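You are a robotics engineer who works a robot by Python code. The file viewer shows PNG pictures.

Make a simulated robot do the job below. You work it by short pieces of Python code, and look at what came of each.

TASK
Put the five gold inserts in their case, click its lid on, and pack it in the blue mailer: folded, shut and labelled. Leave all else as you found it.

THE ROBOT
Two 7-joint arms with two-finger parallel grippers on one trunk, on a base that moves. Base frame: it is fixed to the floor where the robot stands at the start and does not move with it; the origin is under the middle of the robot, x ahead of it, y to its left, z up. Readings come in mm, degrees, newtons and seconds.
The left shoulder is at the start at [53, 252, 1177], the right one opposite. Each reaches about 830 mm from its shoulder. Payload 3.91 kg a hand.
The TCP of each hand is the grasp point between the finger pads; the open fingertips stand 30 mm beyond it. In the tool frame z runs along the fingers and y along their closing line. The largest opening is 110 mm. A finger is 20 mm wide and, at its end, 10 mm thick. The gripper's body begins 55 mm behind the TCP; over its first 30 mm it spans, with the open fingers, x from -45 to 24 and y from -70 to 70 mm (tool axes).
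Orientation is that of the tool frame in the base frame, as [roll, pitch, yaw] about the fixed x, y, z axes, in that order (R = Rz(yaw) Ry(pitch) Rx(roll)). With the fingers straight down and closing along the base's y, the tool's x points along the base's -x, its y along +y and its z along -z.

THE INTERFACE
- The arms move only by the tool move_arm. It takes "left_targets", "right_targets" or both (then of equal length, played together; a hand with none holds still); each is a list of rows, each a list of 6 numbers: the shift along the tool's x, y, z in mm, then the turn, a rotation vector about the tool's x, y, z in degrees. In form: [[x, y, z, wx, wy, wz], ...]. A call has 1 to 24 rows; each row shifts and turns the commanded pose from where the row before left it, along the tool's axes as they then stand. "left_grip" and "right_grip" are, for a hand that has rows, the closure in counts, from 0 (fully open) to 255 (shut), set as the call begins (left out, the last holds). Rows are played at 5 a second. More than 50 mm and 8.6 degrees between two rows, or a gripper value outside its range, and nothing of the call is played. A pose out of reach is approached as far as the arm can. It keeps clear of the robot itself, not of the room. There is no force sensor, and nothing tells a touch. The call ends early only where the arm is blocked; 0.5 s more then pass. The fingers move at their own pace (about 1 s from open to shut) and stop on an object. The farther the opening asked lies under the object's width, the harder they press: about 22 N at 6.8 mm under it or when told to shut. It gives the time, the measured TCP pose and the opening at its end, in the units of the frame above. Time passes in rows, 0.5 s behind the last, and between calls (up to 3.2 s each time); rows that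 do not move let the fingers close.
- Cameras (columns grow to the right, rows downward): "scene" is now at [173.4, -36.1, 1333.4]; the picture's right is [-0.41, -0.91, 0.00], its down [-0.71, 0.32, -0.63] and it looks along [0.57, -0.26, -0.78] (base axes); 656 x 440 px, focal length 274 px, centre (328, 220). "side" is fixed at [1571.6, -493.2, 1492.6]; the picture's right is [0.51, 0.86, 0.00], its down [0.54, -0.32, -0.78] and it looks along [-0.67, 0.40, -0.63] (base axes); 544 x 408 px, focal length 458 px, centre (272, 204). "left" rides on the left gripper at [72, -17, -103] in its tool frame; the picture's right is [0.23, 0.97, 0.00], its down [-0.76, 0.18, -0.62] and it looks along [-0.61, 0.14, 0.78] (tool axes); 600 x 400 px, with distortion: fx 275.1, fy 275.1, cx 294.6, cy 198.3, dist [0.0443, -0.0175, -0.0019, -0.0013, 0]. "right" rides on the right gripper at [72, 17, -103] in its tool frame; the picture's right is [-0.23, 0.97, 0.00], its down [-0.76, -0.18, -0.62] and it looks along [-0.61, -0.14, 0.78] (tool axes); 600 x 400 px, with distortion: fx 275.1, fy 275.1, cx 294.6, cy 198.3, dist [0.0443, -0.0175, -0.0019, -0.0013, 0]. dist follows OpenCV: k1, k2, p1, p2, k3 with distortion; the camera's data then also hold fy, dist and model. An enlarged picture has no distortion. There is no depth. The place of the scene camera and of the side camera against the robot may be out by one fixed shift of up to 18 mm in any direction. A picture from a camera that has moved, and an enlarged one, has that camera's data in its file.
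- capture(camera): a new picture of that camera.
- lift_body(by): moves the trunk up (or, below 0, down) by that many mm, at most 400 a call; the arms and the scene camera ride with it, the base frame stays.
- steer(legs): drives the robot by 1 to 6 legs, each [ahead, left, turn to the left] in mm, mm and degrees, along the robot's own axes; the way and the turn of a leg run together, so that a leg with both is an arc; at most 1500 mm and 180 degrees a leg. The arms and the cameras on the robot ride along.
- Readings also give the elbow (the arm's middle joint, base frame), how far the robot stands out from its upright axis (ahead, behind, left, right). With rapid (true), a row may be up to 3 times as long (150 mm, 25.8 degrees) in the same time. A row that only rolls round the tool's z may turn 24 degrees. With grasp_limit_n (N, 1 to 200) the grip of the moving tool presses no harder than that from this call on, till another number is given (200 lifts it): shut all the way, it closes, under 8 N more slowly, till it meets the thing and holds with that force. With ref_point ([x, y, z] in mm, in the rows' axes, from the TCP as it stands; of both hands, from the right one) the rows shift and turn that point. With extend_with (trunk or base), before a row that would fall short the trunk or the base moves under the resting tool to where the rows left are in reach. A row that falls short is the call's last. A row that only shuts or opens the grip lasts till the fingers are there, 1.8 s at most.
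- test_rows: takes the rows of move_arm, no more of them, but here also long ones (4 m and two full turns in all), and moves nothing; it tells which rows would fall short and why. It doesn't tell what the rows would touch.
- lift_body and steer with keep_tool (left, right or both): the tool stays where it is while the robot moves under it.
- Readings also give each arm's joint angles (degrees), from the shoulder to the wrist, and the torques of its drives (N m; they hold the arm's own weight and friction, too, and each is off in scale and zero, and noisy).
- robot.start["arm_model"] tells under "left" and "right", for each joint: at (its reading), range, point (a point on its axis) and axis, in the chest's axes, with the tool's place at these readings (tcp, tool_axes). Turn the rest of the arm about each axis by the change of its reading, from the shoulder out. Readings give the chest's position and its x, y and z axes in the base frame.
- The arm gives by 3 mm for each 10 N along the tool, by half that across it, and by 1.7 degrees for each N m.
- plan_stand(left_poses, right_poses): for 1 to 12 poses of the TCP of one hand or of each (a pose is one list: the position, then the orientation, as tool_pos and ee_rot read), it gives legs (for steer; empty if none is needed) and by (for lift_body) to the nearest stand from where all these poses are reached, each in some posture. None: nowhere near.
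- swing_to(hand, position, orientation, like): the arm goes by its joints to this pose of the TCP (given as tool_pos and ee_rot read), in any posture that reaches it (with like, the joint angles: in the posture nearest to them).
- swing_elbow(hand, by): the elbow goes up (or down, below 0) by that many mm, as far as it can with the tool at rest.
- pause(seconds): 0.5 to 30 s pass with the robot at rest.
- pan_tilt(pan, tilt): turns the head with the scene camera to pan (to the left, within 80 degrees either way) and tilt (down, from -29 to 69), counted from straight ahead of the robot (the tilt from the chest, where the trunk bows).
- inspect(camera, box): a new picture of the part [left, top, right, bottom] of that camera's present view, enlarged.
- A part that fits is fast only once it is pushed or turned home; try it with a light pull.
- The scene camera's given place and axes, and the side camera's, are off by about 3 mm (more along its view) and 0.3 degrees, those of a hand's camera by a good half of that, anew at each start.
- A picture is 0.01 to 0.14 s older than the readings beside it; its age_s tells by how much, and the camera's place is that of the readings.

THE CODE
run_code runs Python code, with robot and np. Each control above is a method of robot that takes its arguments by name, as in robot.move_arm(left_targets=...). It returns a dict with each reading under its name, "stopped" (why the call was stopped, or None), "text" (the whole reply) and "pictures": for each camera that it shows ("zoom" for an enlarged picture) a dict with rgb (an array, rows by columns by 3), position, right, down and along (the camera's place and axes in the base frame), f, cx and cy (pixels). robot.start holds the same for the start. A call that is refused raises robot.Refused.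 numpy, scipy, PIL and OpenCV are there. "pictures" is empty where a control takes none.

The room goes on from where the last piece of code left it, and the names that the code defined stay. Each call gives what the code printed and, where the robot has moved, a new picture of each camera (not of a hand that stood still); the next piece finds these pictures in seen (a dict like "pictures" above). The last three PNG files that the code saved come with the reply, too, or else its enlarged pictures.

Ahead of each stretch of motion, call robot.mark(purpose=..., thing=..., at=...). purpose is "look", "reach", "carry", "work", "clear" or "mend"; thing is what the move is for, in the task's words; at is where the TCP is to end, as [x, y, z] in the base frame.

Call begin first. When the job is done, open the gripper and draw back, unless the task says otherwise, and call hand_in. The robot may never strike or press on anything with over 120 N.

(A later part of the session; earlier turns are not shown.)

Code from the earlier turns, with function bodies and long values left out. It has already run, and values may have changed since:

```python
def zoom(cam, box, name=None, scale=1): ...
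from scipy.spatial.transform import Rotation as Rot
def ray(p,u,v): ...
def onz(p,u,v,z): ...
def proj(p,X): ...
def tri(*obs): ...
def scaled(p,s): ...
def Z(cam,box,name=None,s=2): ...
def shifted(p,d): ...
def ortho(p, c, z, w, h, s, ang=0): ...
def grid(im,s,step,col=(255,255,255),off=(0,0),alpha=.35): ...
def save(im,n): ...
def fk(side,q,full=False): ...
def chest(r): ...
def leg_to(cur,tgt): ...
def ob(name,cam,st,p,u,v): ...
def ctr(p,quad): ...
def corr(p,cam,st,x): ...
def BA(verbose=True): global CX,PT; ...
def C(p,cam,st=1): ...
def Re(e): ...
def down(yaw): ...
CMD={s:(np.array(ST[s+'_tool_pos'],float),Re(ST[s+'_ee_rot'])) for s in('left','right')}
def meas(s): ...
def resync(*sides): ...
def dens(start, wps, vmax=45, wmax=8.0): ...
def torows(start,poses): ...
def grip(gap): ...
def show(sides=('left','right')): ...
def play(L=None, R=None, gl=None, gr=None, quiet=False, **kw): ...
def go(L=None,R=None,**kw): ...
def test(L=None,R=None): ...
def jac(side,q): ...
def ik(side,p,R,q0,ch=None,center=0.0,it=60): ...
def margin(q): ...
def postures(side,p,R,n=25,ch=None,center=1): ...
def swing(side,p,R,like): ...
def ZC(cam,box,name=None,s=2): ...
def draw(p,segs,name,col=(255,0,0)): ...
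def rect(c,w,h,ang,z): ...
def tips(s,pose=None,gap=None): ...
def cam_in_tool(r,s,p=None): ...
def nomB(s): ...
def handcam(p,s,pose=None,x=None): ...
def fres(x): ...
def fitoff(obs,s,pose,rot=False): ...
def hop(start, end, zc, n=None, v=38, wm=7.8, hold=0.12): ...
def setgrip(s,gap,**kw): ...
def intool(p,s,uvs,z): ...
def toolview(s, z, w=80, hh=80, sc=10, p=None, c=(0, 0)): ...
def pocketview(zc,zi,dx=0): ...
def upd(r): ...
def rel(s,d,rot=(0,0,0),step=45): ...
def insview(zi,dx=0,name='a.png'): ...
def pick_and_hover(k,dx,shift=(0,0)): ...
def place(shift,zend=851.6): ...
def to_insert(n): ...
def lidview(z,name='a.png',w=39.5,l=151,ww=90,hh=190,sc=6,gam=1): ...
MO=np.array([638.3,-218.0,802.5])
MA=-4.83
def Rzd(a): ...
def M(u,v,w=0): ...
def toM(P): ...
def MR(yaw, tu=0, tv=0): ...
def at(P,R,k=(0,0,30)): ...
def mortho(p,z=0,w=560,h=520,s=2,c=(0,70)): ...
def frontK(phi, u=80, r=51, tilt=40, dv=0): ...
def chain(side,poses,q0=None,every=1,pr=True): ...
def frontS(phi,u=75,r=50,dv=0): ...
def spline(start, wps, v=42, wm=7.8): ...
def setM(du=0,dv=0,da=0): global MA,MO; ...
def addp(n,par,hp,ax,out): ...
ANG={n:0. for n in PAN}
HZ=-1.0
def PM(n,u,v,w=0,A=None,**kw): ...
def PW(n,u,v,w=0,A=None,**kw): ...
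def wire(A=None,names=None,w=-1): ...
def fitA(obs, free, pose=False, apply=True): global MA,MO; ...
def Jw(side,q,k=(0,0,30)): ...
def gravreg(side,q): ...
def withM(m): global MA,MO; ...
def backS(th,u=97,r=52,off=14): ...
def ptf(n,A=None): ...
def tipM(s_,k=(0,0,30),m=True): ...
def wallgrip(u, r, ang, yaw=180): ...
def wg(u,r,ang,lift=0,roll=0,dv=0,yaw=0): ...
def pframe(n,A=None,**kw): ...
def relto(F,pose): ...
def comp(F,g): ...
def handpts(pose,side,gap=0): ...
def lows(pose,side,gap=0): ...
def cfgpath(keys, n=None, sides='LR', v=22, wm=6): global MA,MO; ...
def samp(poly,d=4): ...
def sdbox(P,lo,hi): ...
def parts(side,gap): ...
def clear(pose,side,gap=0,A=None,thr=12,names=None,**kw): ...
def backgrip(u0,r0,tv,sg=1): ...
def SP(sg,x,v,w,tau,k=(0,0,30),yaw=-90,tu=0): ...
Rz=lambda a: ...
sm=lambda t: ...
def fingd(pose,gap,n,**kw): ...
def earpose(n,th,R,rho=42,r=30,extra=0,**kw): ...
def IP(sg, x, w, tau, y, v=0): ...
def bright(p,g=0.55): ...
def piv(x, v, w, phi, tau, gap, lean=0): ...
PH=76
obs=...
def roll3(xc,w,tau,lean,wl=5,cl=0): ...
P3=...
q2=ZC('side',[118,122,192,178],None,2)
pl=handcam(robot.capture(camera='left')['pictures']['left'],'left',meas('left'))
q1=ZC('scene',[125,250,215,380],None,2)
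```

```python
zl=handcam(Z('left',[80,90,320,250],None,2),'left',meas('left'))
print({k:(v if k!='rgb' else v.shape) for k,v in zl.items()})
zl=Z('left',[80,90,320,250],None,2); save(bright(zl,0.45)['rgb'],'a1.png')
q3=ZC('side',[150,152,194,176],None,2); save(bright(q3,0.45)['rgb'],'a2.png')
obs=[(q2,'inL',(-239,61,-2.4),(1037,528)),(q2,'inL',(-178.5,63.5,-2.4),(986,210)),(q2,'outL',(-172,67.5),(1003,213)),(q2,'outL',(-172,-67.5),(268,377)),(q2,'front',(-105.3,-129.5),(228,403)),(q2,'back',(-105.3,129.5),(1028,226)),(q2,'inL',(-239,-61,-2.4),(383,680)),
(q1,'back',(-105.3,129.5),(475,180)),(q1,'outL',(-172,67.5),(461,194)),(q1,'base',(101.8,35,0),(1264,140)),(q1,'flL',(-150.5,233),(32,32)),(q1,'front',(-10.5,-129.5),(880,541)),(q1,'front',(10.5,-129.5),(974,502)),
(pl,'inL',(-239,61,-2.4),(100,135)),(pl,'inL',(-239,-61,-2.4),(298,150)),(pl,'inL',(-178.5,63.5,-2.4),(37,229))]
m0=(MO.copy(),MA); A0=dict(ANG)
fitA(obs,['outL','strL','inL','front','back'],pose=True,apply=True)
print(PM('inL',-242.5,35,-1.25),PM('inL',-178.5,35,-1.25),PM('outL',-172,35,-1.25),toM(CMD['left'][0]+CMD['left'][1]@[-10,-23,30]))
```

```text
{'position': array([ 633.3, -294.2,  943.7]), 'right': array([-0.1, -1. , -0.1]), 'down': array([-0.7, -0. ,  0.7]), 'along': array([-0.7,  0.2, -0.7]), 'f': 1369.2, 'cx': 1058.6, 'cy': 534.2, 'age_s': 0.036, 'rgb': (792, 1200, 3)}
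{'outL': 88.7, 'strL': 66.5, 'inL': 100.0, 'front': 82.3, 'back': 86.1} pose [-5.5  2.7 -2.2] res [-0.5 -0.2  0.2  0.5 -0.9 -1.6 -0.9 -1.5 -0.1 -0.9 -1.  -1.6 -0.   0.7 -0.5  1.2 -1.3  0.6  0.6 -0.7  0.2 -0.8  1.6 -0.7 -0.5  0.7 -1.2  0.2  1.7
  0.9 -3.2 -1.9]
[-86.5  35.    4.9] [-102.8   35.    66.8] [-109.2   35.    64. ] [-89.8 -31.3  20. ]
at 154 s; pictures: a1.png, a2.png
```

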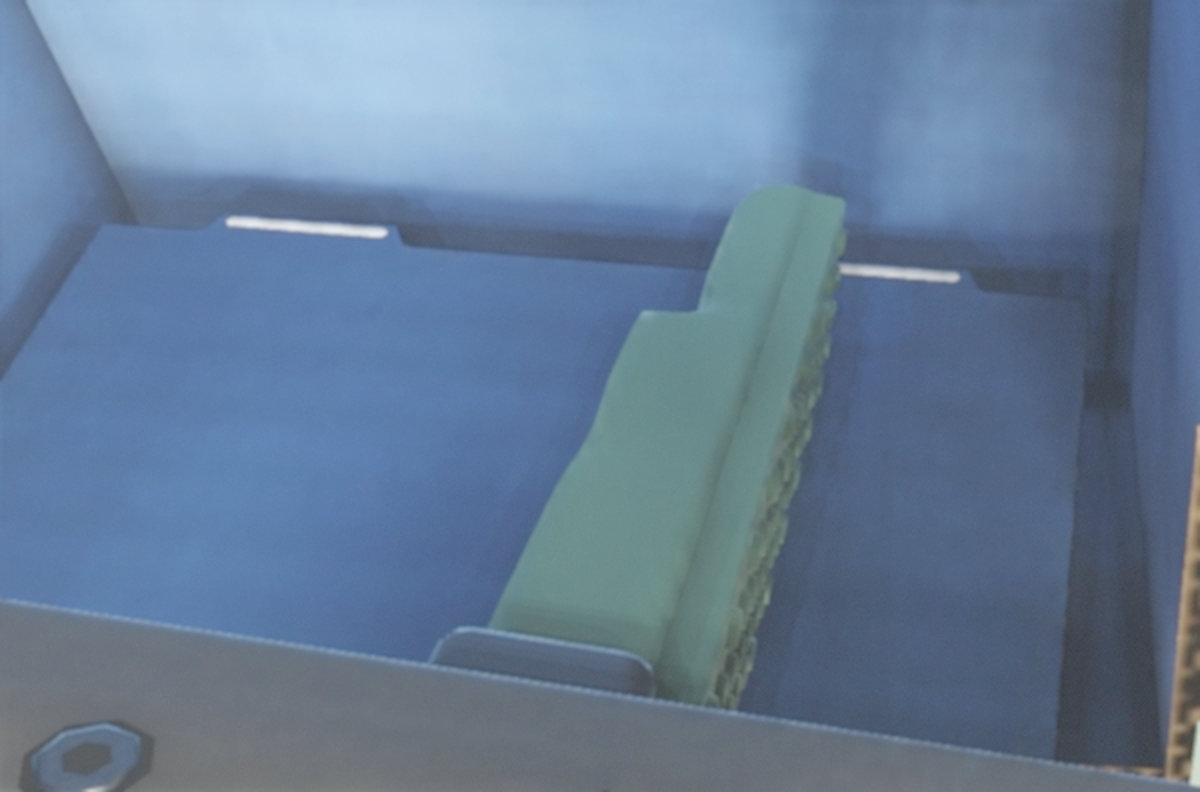

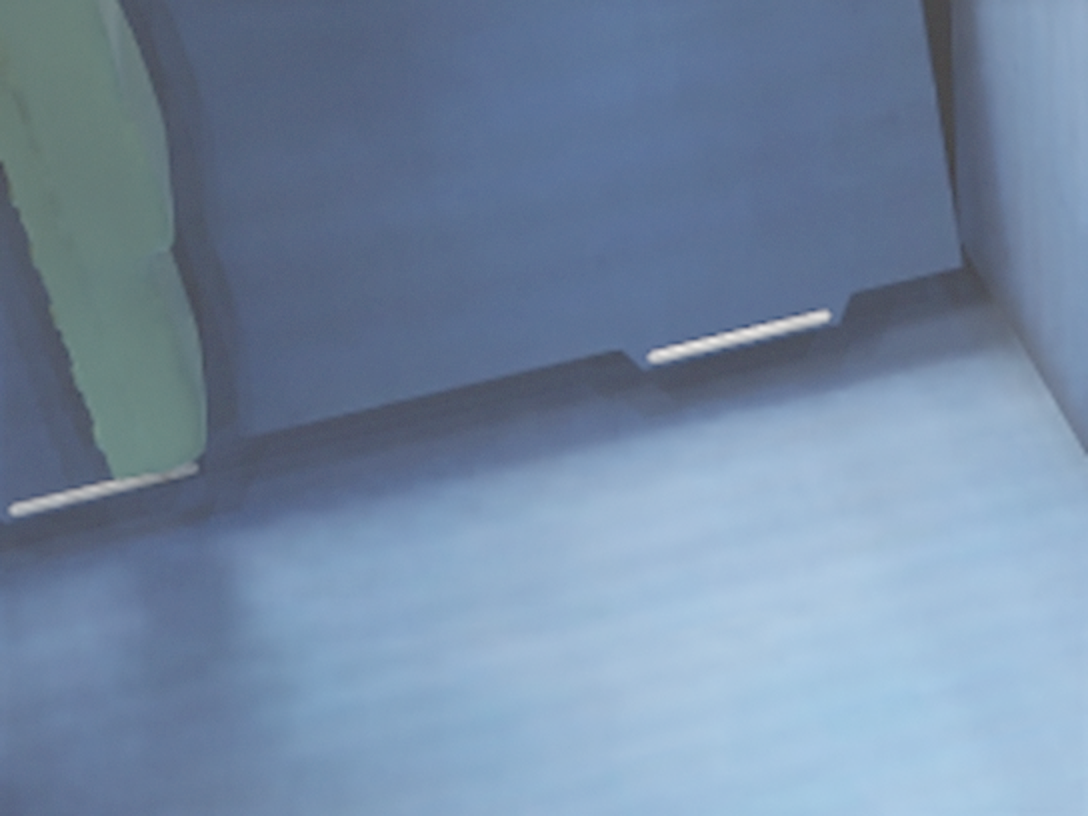

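```python
GR=relto(pframe('back'),CMD['right'])
def pivC(x,v,w,phi,tau,gap,lean=0):
    R=Rzd(MA)@Rot.from_euler('y',lean,degrees=True).as_matrix()@Rzd(phi)@Rzd(-MA)@MR(-90,0,-tau)
    return at(M(-x,v,w),R,(-10,-gap/2,30))
print(np.round(Rot.from_matrix(pivC(89.8,-31.3,20,78.2,8,46,6)[1].T@CMD['left'][1]).as_rotvec(degrees=True),1))
P4=[pivC(x,v,w,ph,t,46,l) for x,v,w,ph,t,l in[(89.5,-34,20.5,71,8,4),(89,-35,21,63,8,2),(88.5,-35,21.5,55,8,1),(88,-35,22,47,7,0),(87,-34,22,39,6,0),(86,-33,22,31,4.5,0),(84.5,-32,22,23,3,0),(83,-31,22,15,2,0),(81.5,-30,22,7.5,1,0),(80.5,-29.5,22,1,0,0)]]
for i,w in enumerate(P4): print(i,toM(w[0]+w[1]@[0,23,30]),clear(w,'left',46,thr=7))
print(test(L=P4))
```

```text
[-0.2  0.  -0. ]
0 [-95.3 -80.3  14.5] {'tip+:front': 6.9, 'sh+:front': 6.8, 'tip-:inL': 0.7}
1 [-101.   -80.1   15. ] {'tip+:front': 6.8, 'sh+:front': 6.9, 'tip+:feL': 6.9, 'tip-:inL': 0.6}
2 [-106.5  -78.1   15.4] {'tip+:front': 7.0, 'tip+:outL': 6.5, 'tip-:inL': 1.2}
3 [-111.8  -75.2   16.4] {'tip-:inL': 1.9}
4 [-116.3  -70.6   17.2] {'tip-:inL': 3.0}
5 [-120.2  -65.2   18.4] {'tip-:inL': 3.9}
6 [-122.9  -59.2   19.6] {'tip-:inL': 5.1}
7 [-124.8  -52.6   20.4] {'tip-:inL': 6.6}
8 [-125.8  -45.9   21.2] {}
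9 [-126.3  -40.3   22. ] {}
every row is in reach
at 154 s; pictures: scene, side
```

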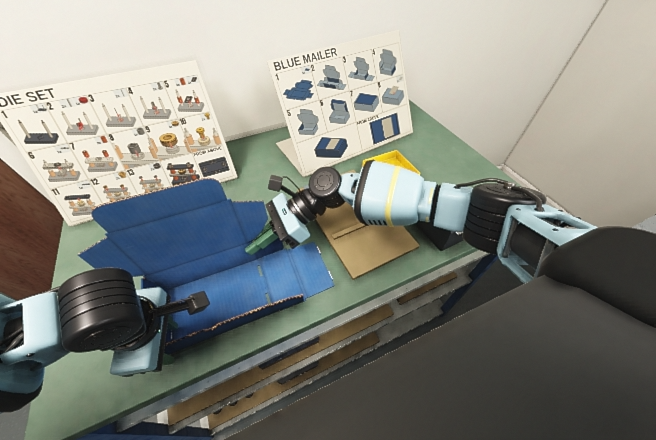

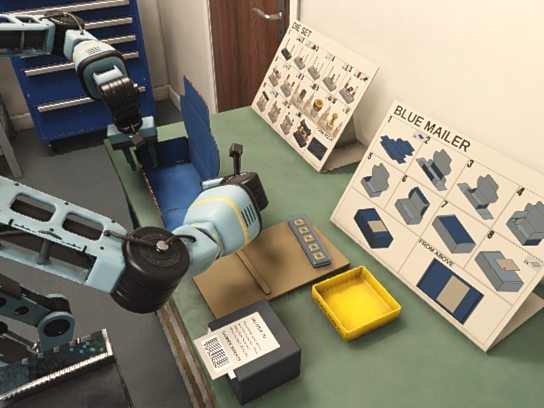

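```python
P4=[pivC(x,v,w,ph,t,46,l) for x,v,w,ph,t,l in[(89.5,-34,20.5,71,8,4),(89.3,-35,21,63,8,2),(89,-35,21.5,55,8,1),(88.7,-35,22,47,7,0),(88.4,-34.5,22.5,39,6,0),(88,-34,23,31,4.5,0),(87.7,-33.5,23.5,23,3,0),(87.4,-33,24,15,2,0),(87,-32.5,24,7.5,1,0),(86.5,-32,24,1,0,0)]]
robot.mark(purpose='work',thing='left inner wall of the blue mailer',at=list(map(float,P4[-1][0])))
play(L=P4,quiet=True)
S1=SP(-1,103.8,-42,21,0,yaw=-89)
play(L=[S1,S1],gl=0)
ANG.update(outL=90,strL=80,inL=100)
q2=ZC('side',[118,122,192,178],None,2); draw(bright(q2,.45),wire(names=['base','outL','inL','front']),'a2.png')
q1=ZC('scene',[125,250,215,380],None,2); draw(bright(q1,.45),wire(names=['base','outL','inL','front']),'a1.png')
print(tipM('left'),tipM('left',m=False),tipM('right'),tipM('right',m=False))
```

```text
left pos [ 531.4 -253.1  853.9] rot [179.5  -0.7 -95.1] gap 11.6 | err [-0.  -0.5  0.4] [-0.7  0.6 -0.5] q [ 103.   42. -102.  113.   76.  -76.   72.]
[-104.   -42.9   21.4] [-103.8  -42.    21. ] [91.6 70.8 40.2] [88.8 68.3 39.5]
at 159 s; pictures: scene, right, left, side, a2.png, a1.png
```

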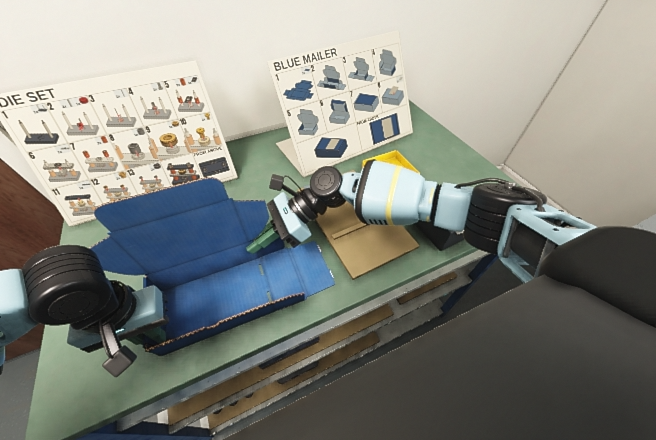

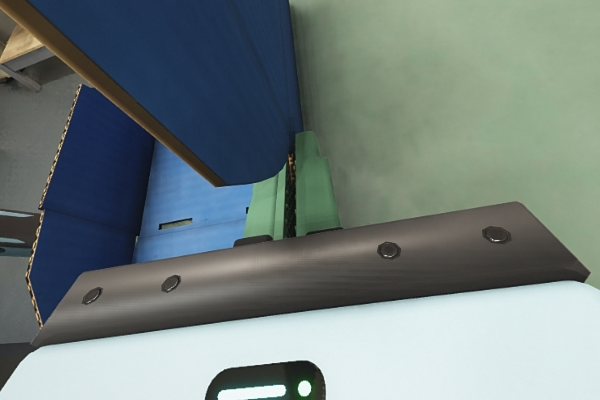

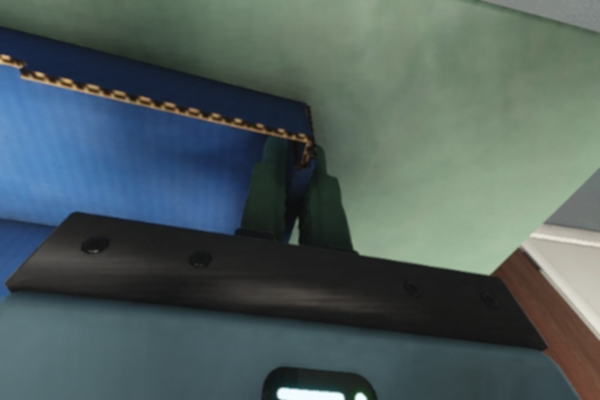

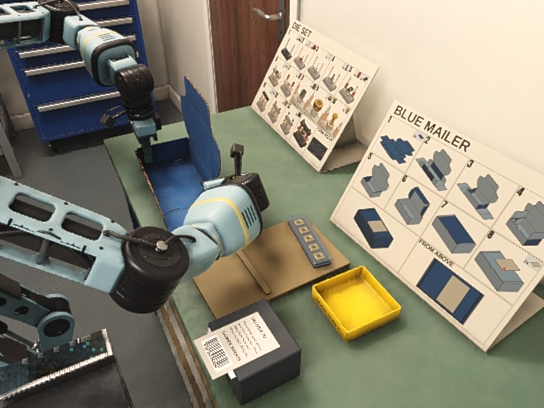

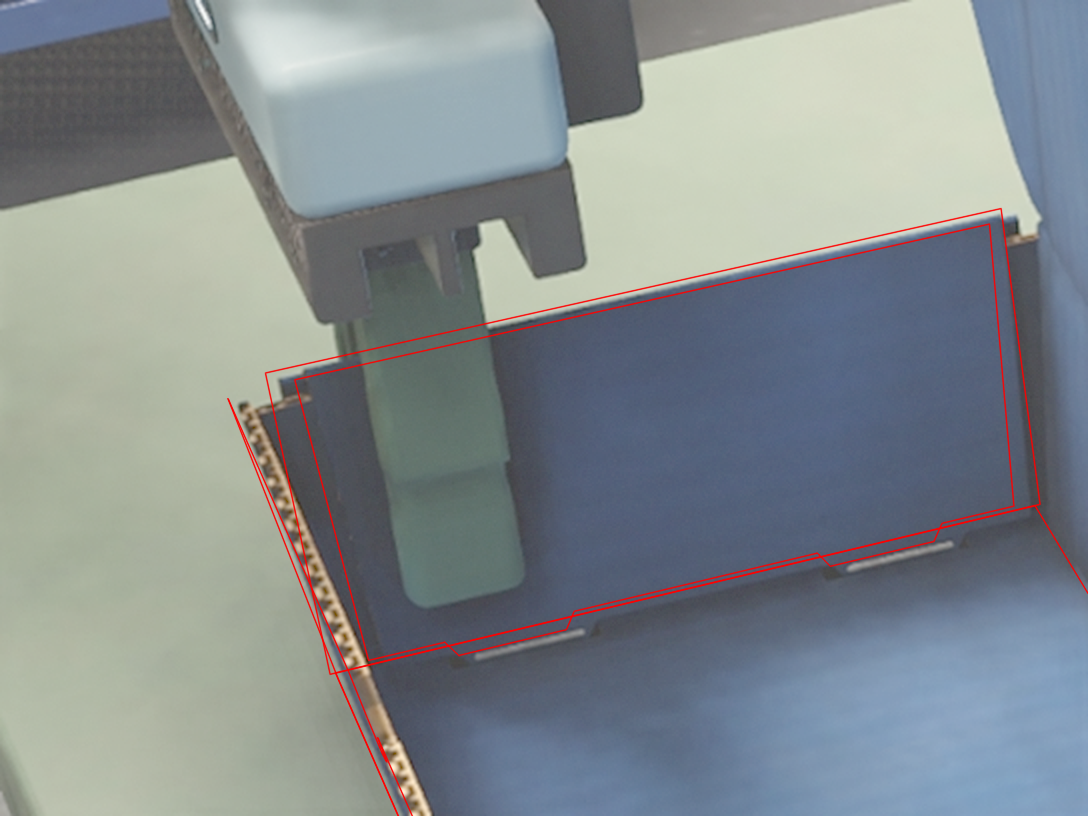

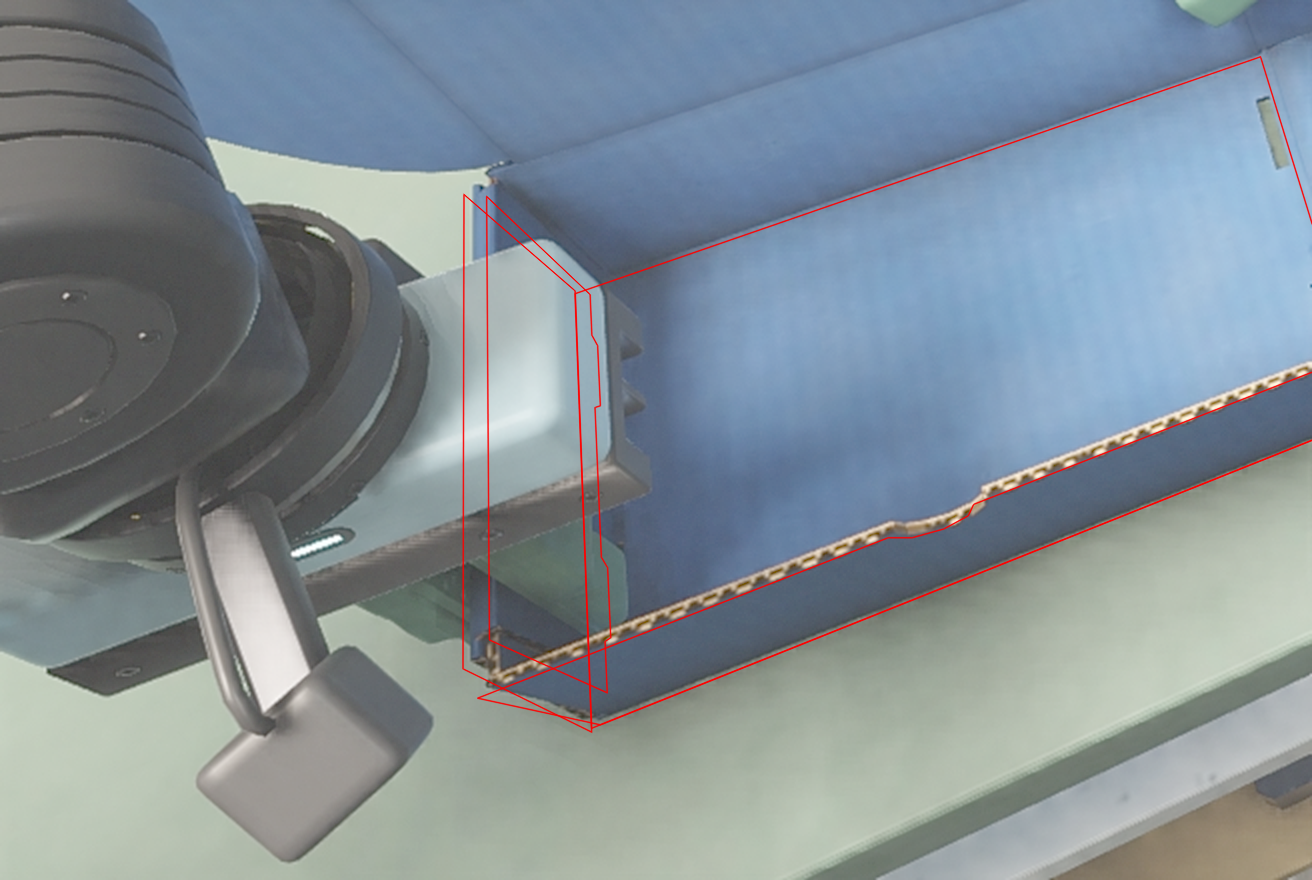

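```python
q3=ZC('side',[144,150,194,176],None,2); save(bright(q3,0.4)['rgb'],'a1.png')
zl=Z('left',[230,80,360,200],None,2); save(bright(zl,0.4)['rgb'],'a2.png')
q4=ZC('scene',[140,320,180,360],None,2); save(bright(q4,0.45)['rgb'],'a3.png')
```

```text
at 159 s; pictures: a1.png, a2.png, a3.png
```

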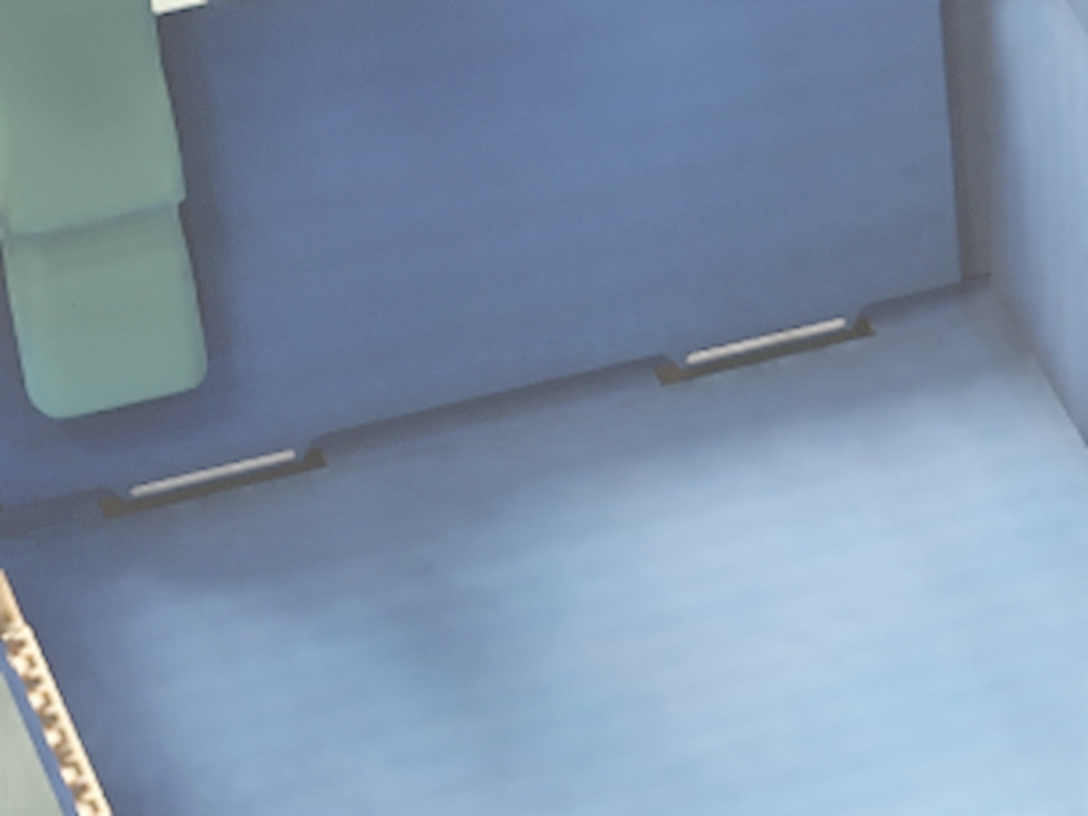

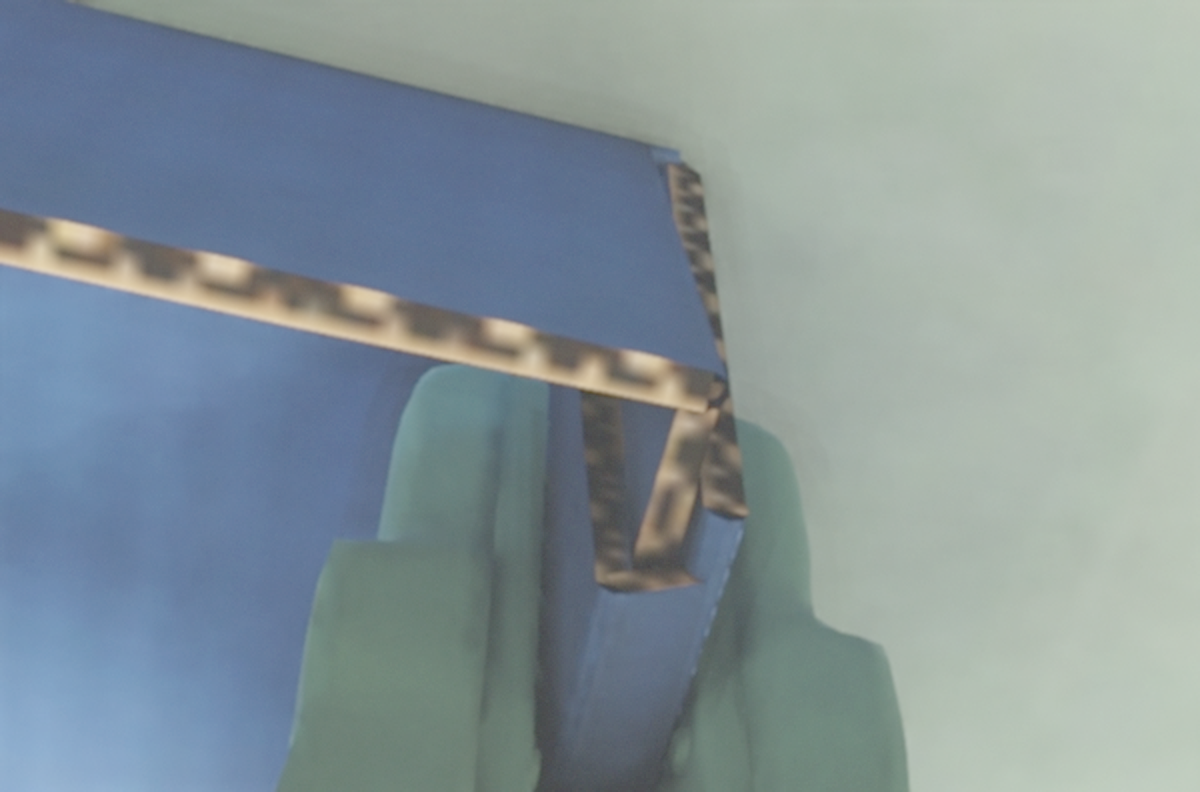

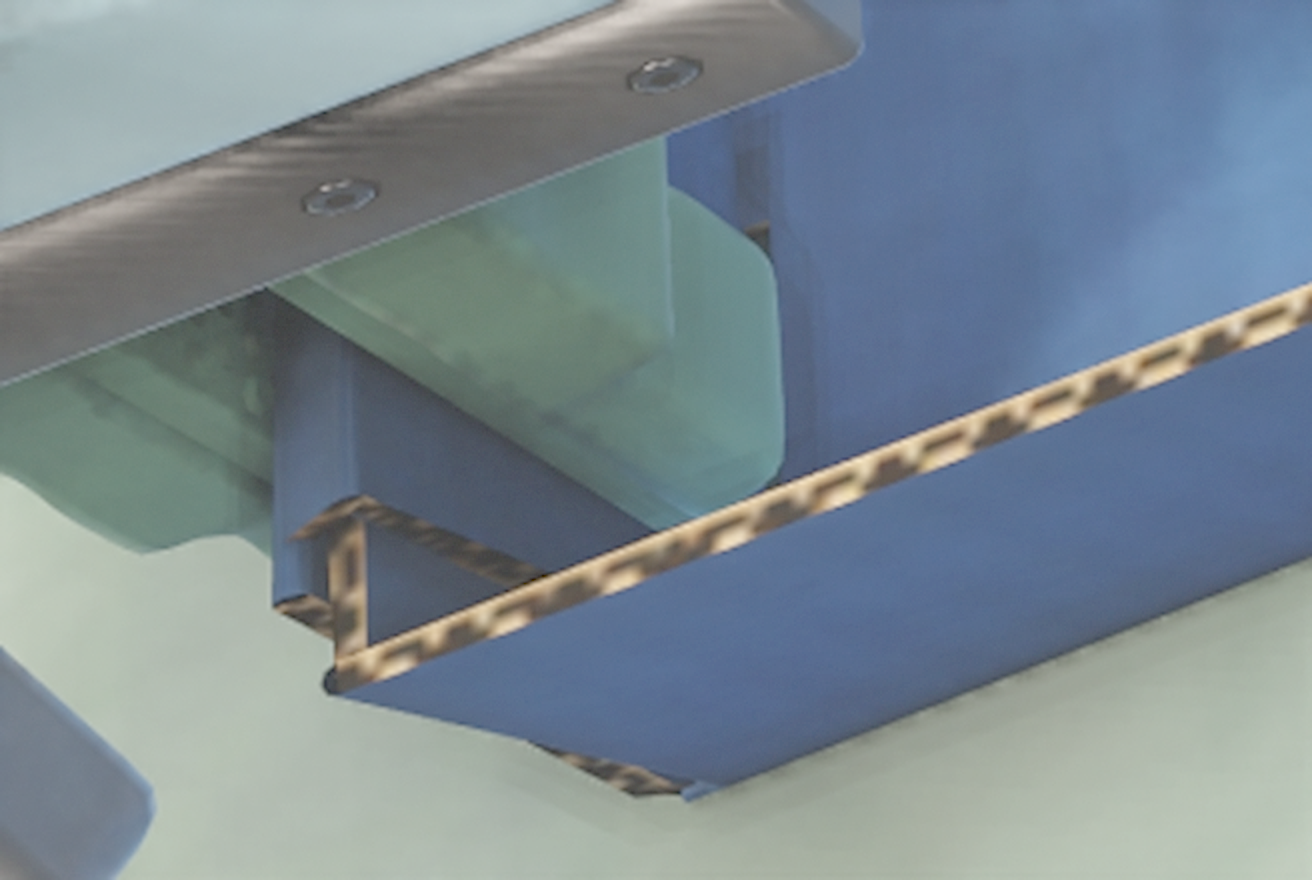

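```python
S2=SP(-1,103.8,-42,8,0,yaw=-89)
robot.mark(purpose='work',thing='left inner wall of the blue mailer',at=list(map(float,S2[0])))
r=go(L=[(S2[0],S2[1],4.5)]); print(r['text'][:600])
q3=ZC('side',[130,125,194,176],None,2); save(bright(q3,0.4)['rgb'],'a1.png')
zl=Z('left',[230,80,360,200],None,2); save(bright(zl,0.4)['rgb'],'a2.png')
print(tipM('left'),tipM('left',m=False))
```

```text
left pos [ 530.3 -253.   852.8] rot [179.5  -0.5 -95.1] gap 8.4 | err [-1.1 -0.4 12.3] [-0.5  0.5 -0.5] q [ 104.   42. -104.  112.   76.  -76.   72.]
time_s: 159.6
left_tool_pos: [530.3, -253.0, 852.8]
left_ee_rot: [179.5, -0.5, -95.1]
left_finger_gap: 8.4
left_joint angles: [103.8, 42.2, -103.5, 112.5, 76.5, -75.5, 72.1]
left_joint torques: [5.96, -3.06, 0.81, -1.85, -0.86, 2.11, 0.33]
left_elbow: [252.5, -341.6, 1130.0]
right_tool_pos: [765.2, -160.2, 857.2]
right_ee_rot: [-170.3, -63.2, 166.9]
right_finger_gap: 2.3
right_joint angles: [78.0, 30.6, -74.9, 74.6, 127.0, -48.9, 103.5]
right_joint torques: [15.46, -0.23, 5.72, 6.78, 0.48, -0.94, -0.15]
right_elbow: [1097.8, -416.9, 1013.5]
left joints allow a turn about the tool's z of: [240.
[-105.1  -42.8   20.3] [-103.8  -42.     8. ]
at 160 s; pictures: scene, side, a1.png, a2.png
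```

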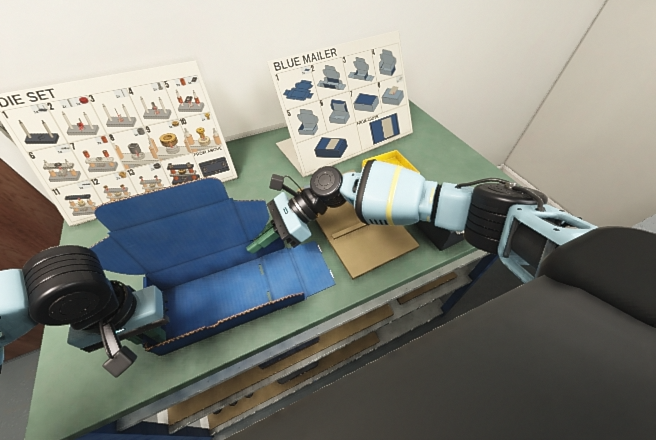

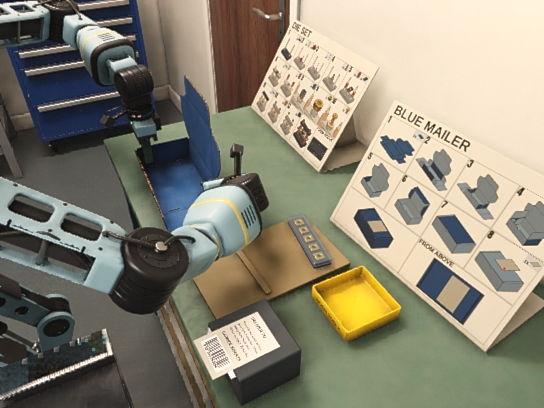

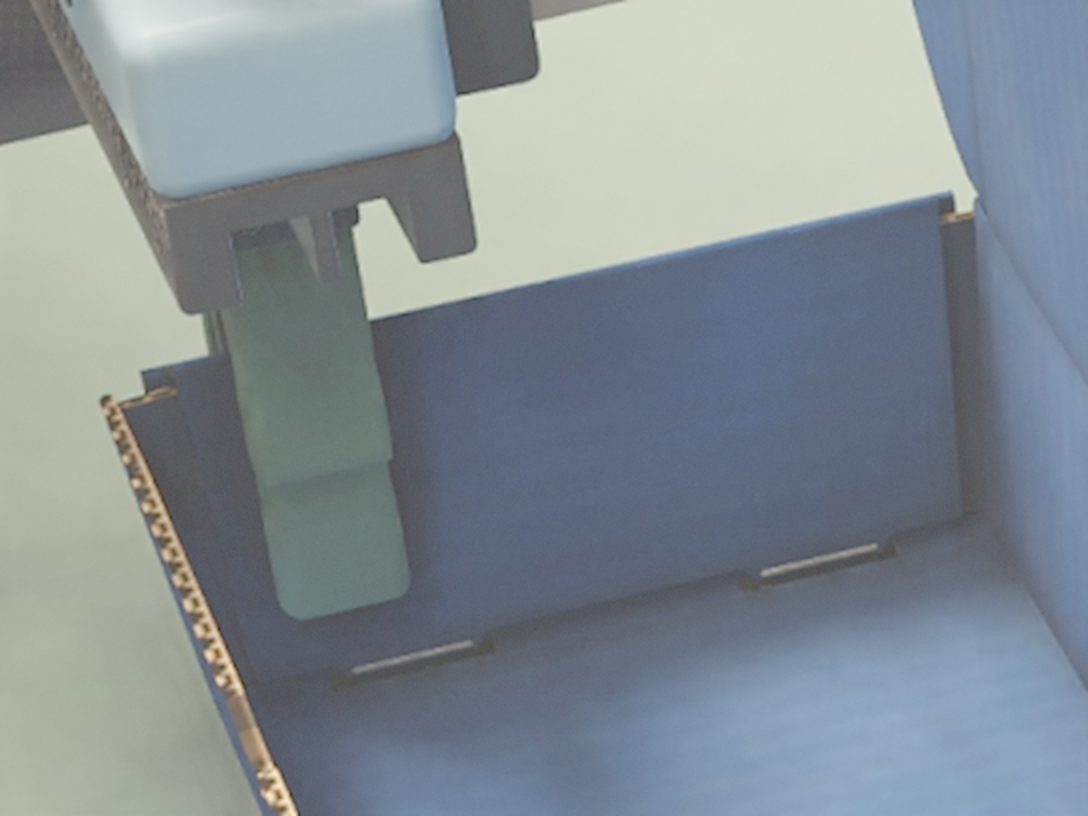

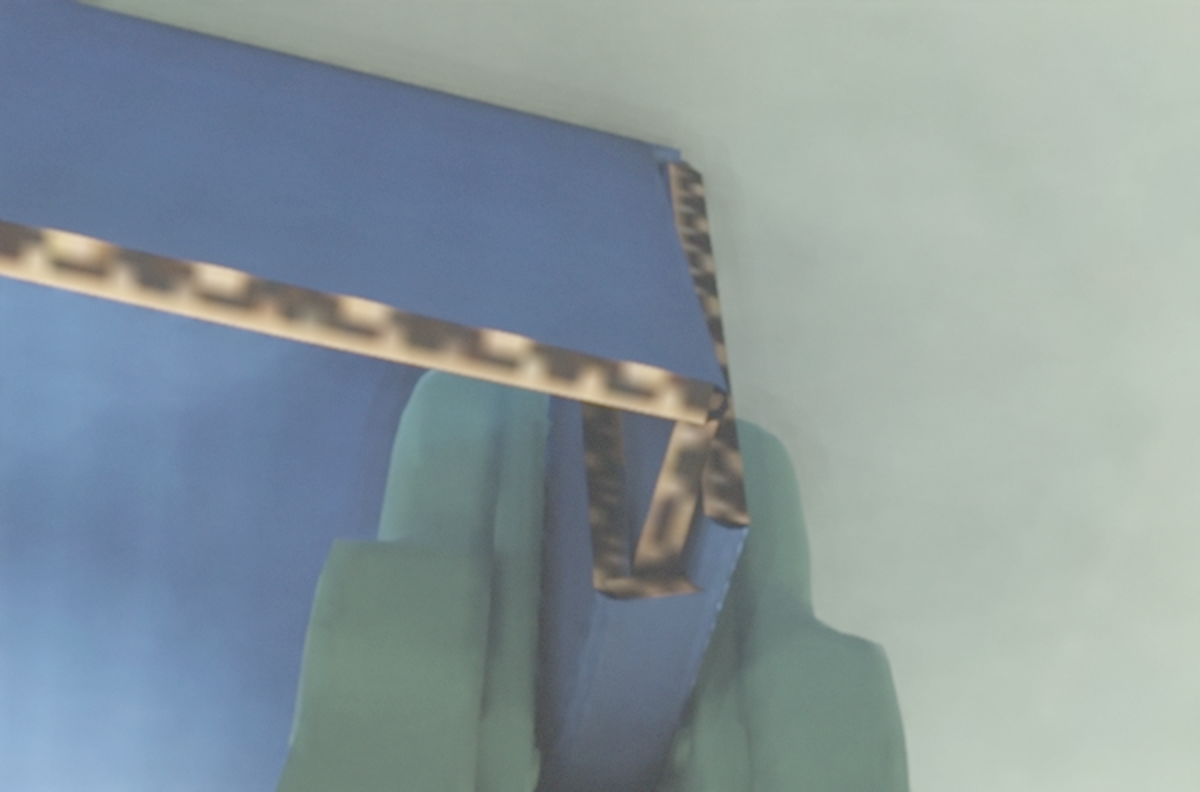

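```python
def leanabout(pose,deg,P):
    Rr=Rzd(MA)@Rot.from_euler('y',deg,degrees=True).as_matrix()@Rzd(-MA); return (P+Rr@(pose[0]-P),Rr@pose[1])
S3=leanabout(SP(-1,104.3,-42,6,0,yaw=-89),2.0,M(-104.3,-42,50))
print(toM(S3[0]+S3[1]@[0,0,30]))
r=play(L=[S3,S3,S3],gl=0,grasp_limit_n=13)
q3=ZC('side',[130,125,194,176],None,2); save(bright(q3,0.4)['rgb'],'a1.png')
zl=Z('left',[230,80,360,200],None,2); save(bright(zl,0.4)['rgb'],'a2.png')
print(tipM('left'),tipM('left',m=False)); print(r['text'][600:])
```

```text
[-105.8  -42.     6. ]
left pos [ 531.1 -251.8  847.6] rot [178.3  -0.2 -94.9] gap 9.7 | err [0.7 0.7 9.1] [-0.3 -0.3 -0.3] q [ 104.   41. -104.  112.   75.  -76.   73.]
[-105.1  -41.4   15.1] [-105.8  -42.     6. ]
 -100.0]
trunk travel left (down, up): [-437.0, 77.0]
robot x, y, heading: [679.7, -693.0, 85.7]
stands out: [596.0, 280.0, 520.0, 473.0]
chest position: [683.8, -658.7, 1183.6]
chest axes: [[0.0702, 0.9211, -0.3831], [-0.9971, 0.0761, 0.0002], [0.0293, 0.3819, 0.9237]]
head pan, tilt: [-24.5, 51.2]
at 160 s; pictures: scene, left, side, a1.png, a2.png
```

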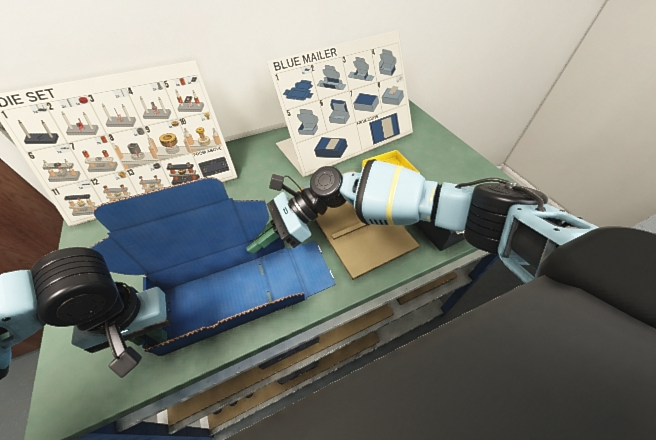

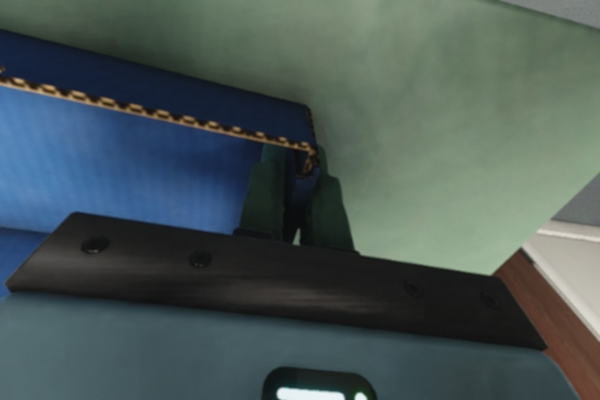

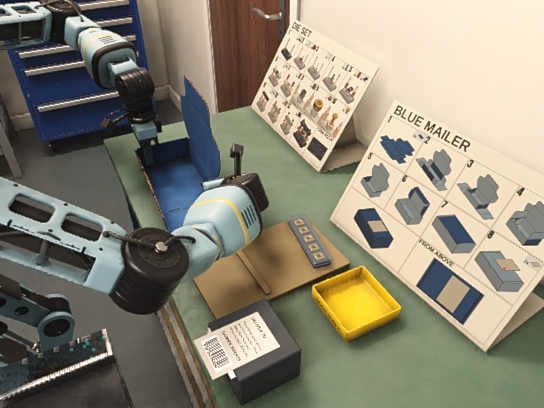

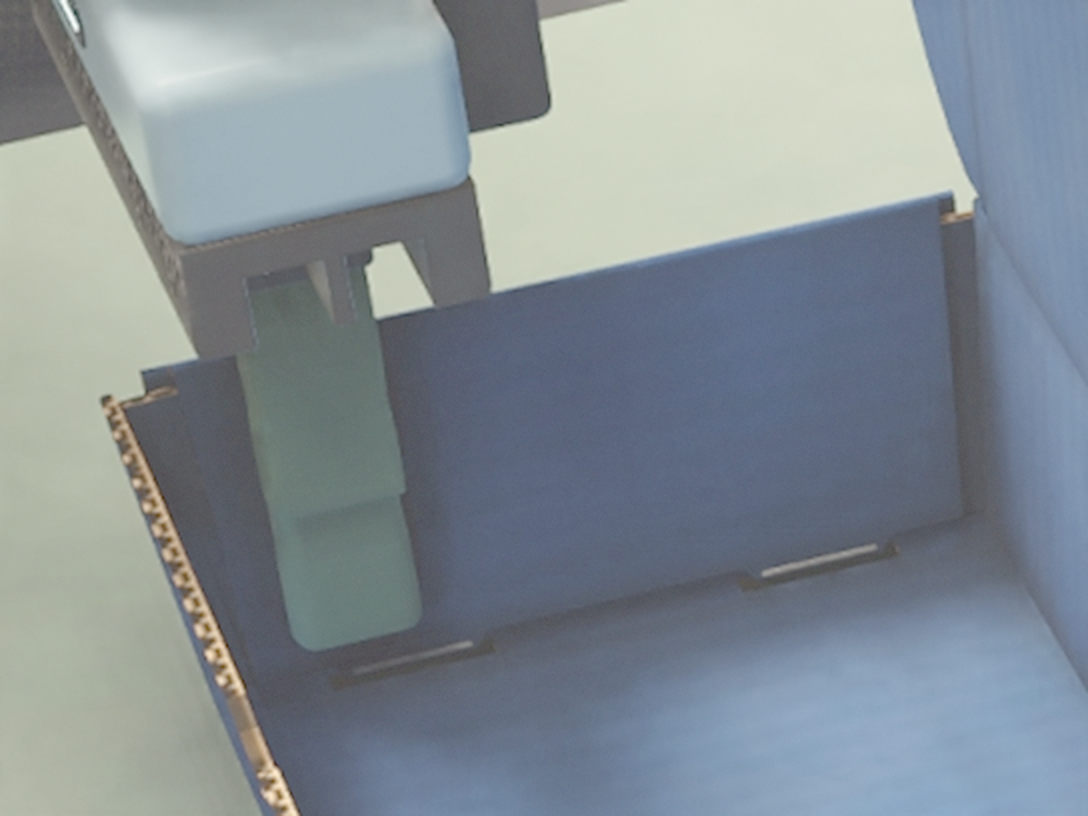

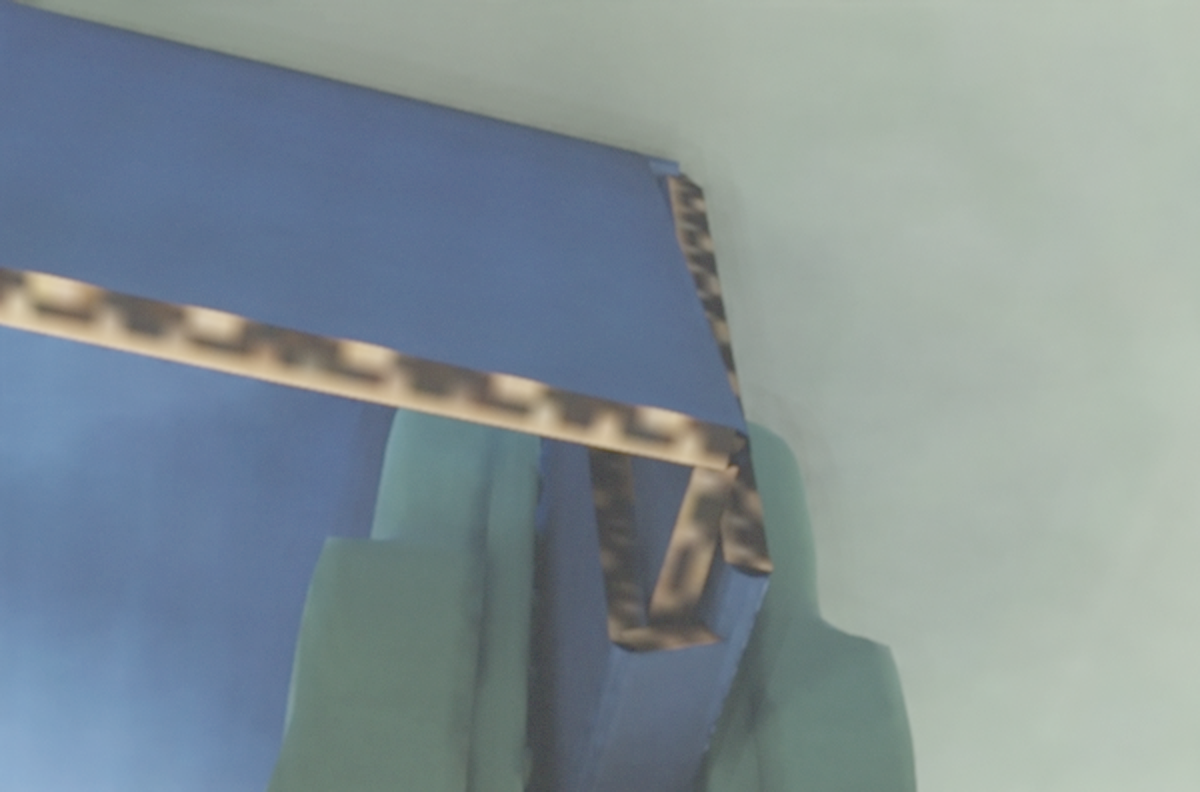

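```python
print(HZ)
zl=Z('left',[285,135,335,195],None,2); save(bright(zl,0.4)['rgb'],'a1.png')
q4=ZC('scene',[138,268,162,288],None,2); save(bright(q4,0.45)['rgb'],'a2.png')
q5=ZC('side',[172,128,196,146],None,2); save(bright(q5,0.45)['rgb'],'a3.png')
```

```text
-1.0
at 160 s; pictures: a1.png, a2.png, a3.png
```

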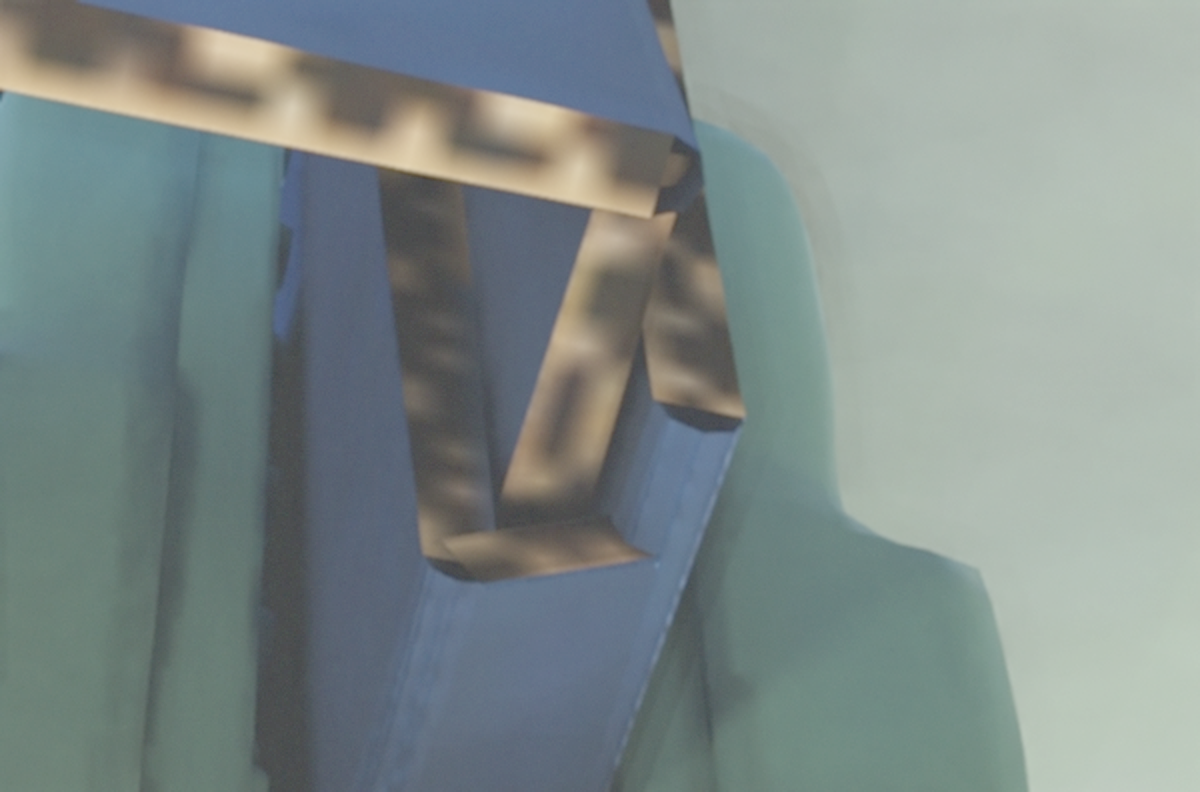

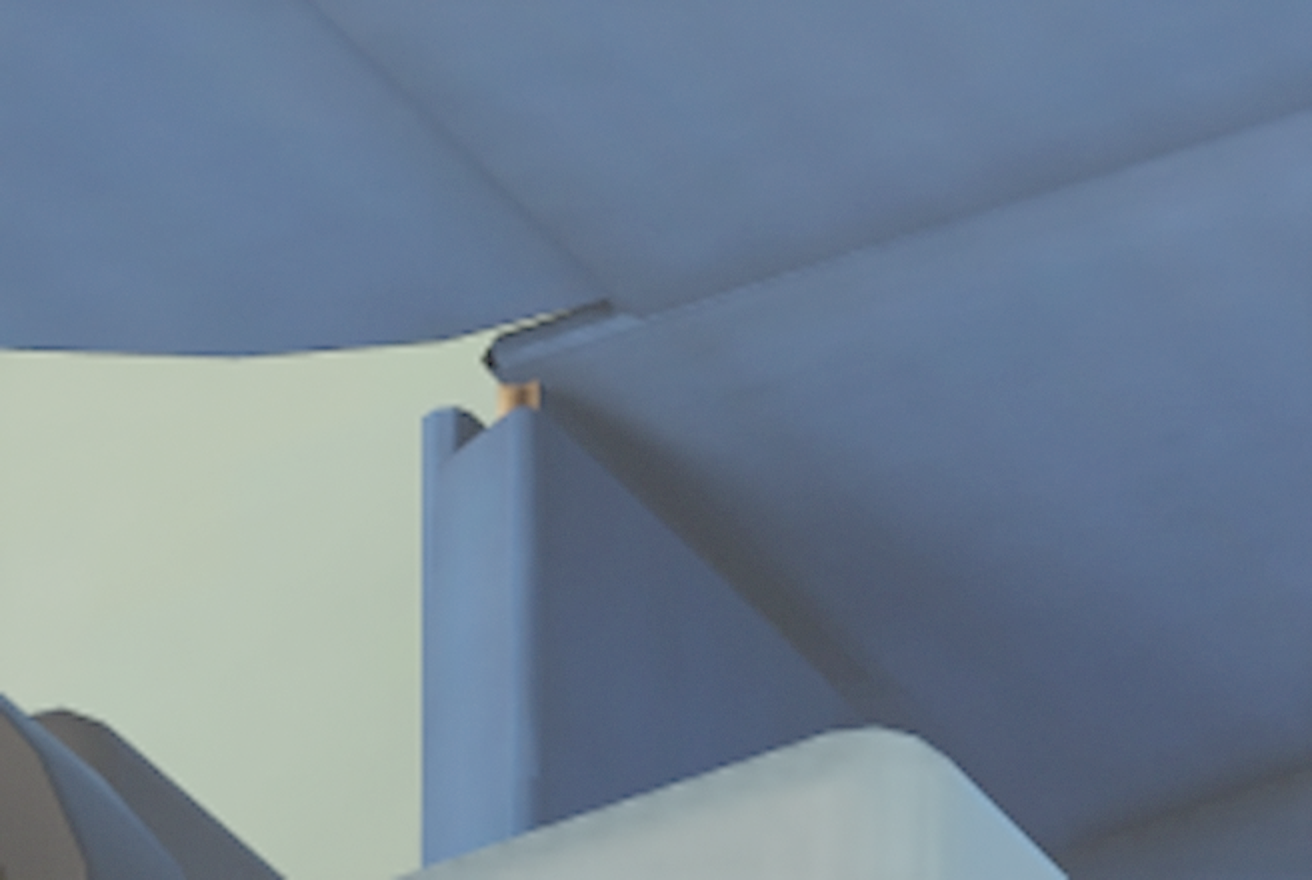

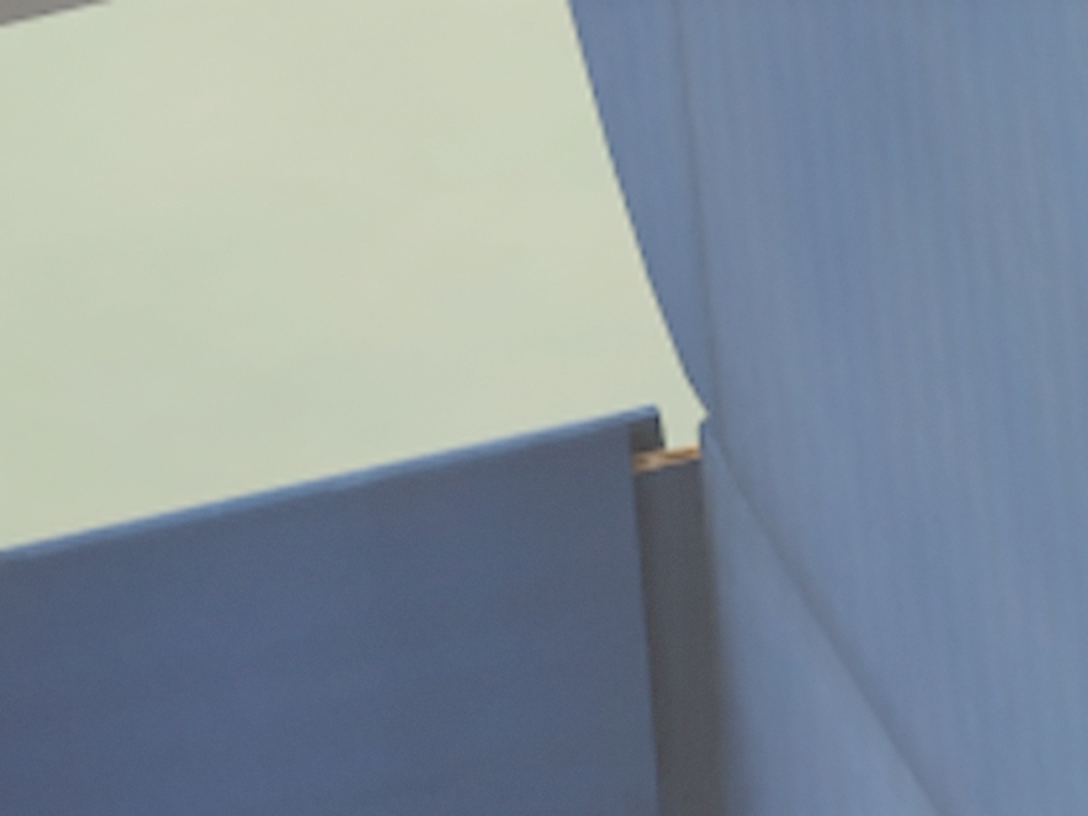

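```python
q1=ZC('scene',[125,215,325,380],None,2); draw(bright(q1,.6),wire(names=['base','outL','front','back','flL']),'a1.png')
q2=ZC('side',[118,122,192,178],None,2); draw(bright(q2,.45),wire(names=['base','outL','front','back']),'a2.png')
```

```text
at 160 s; pictures: a1.png, a2.png
```

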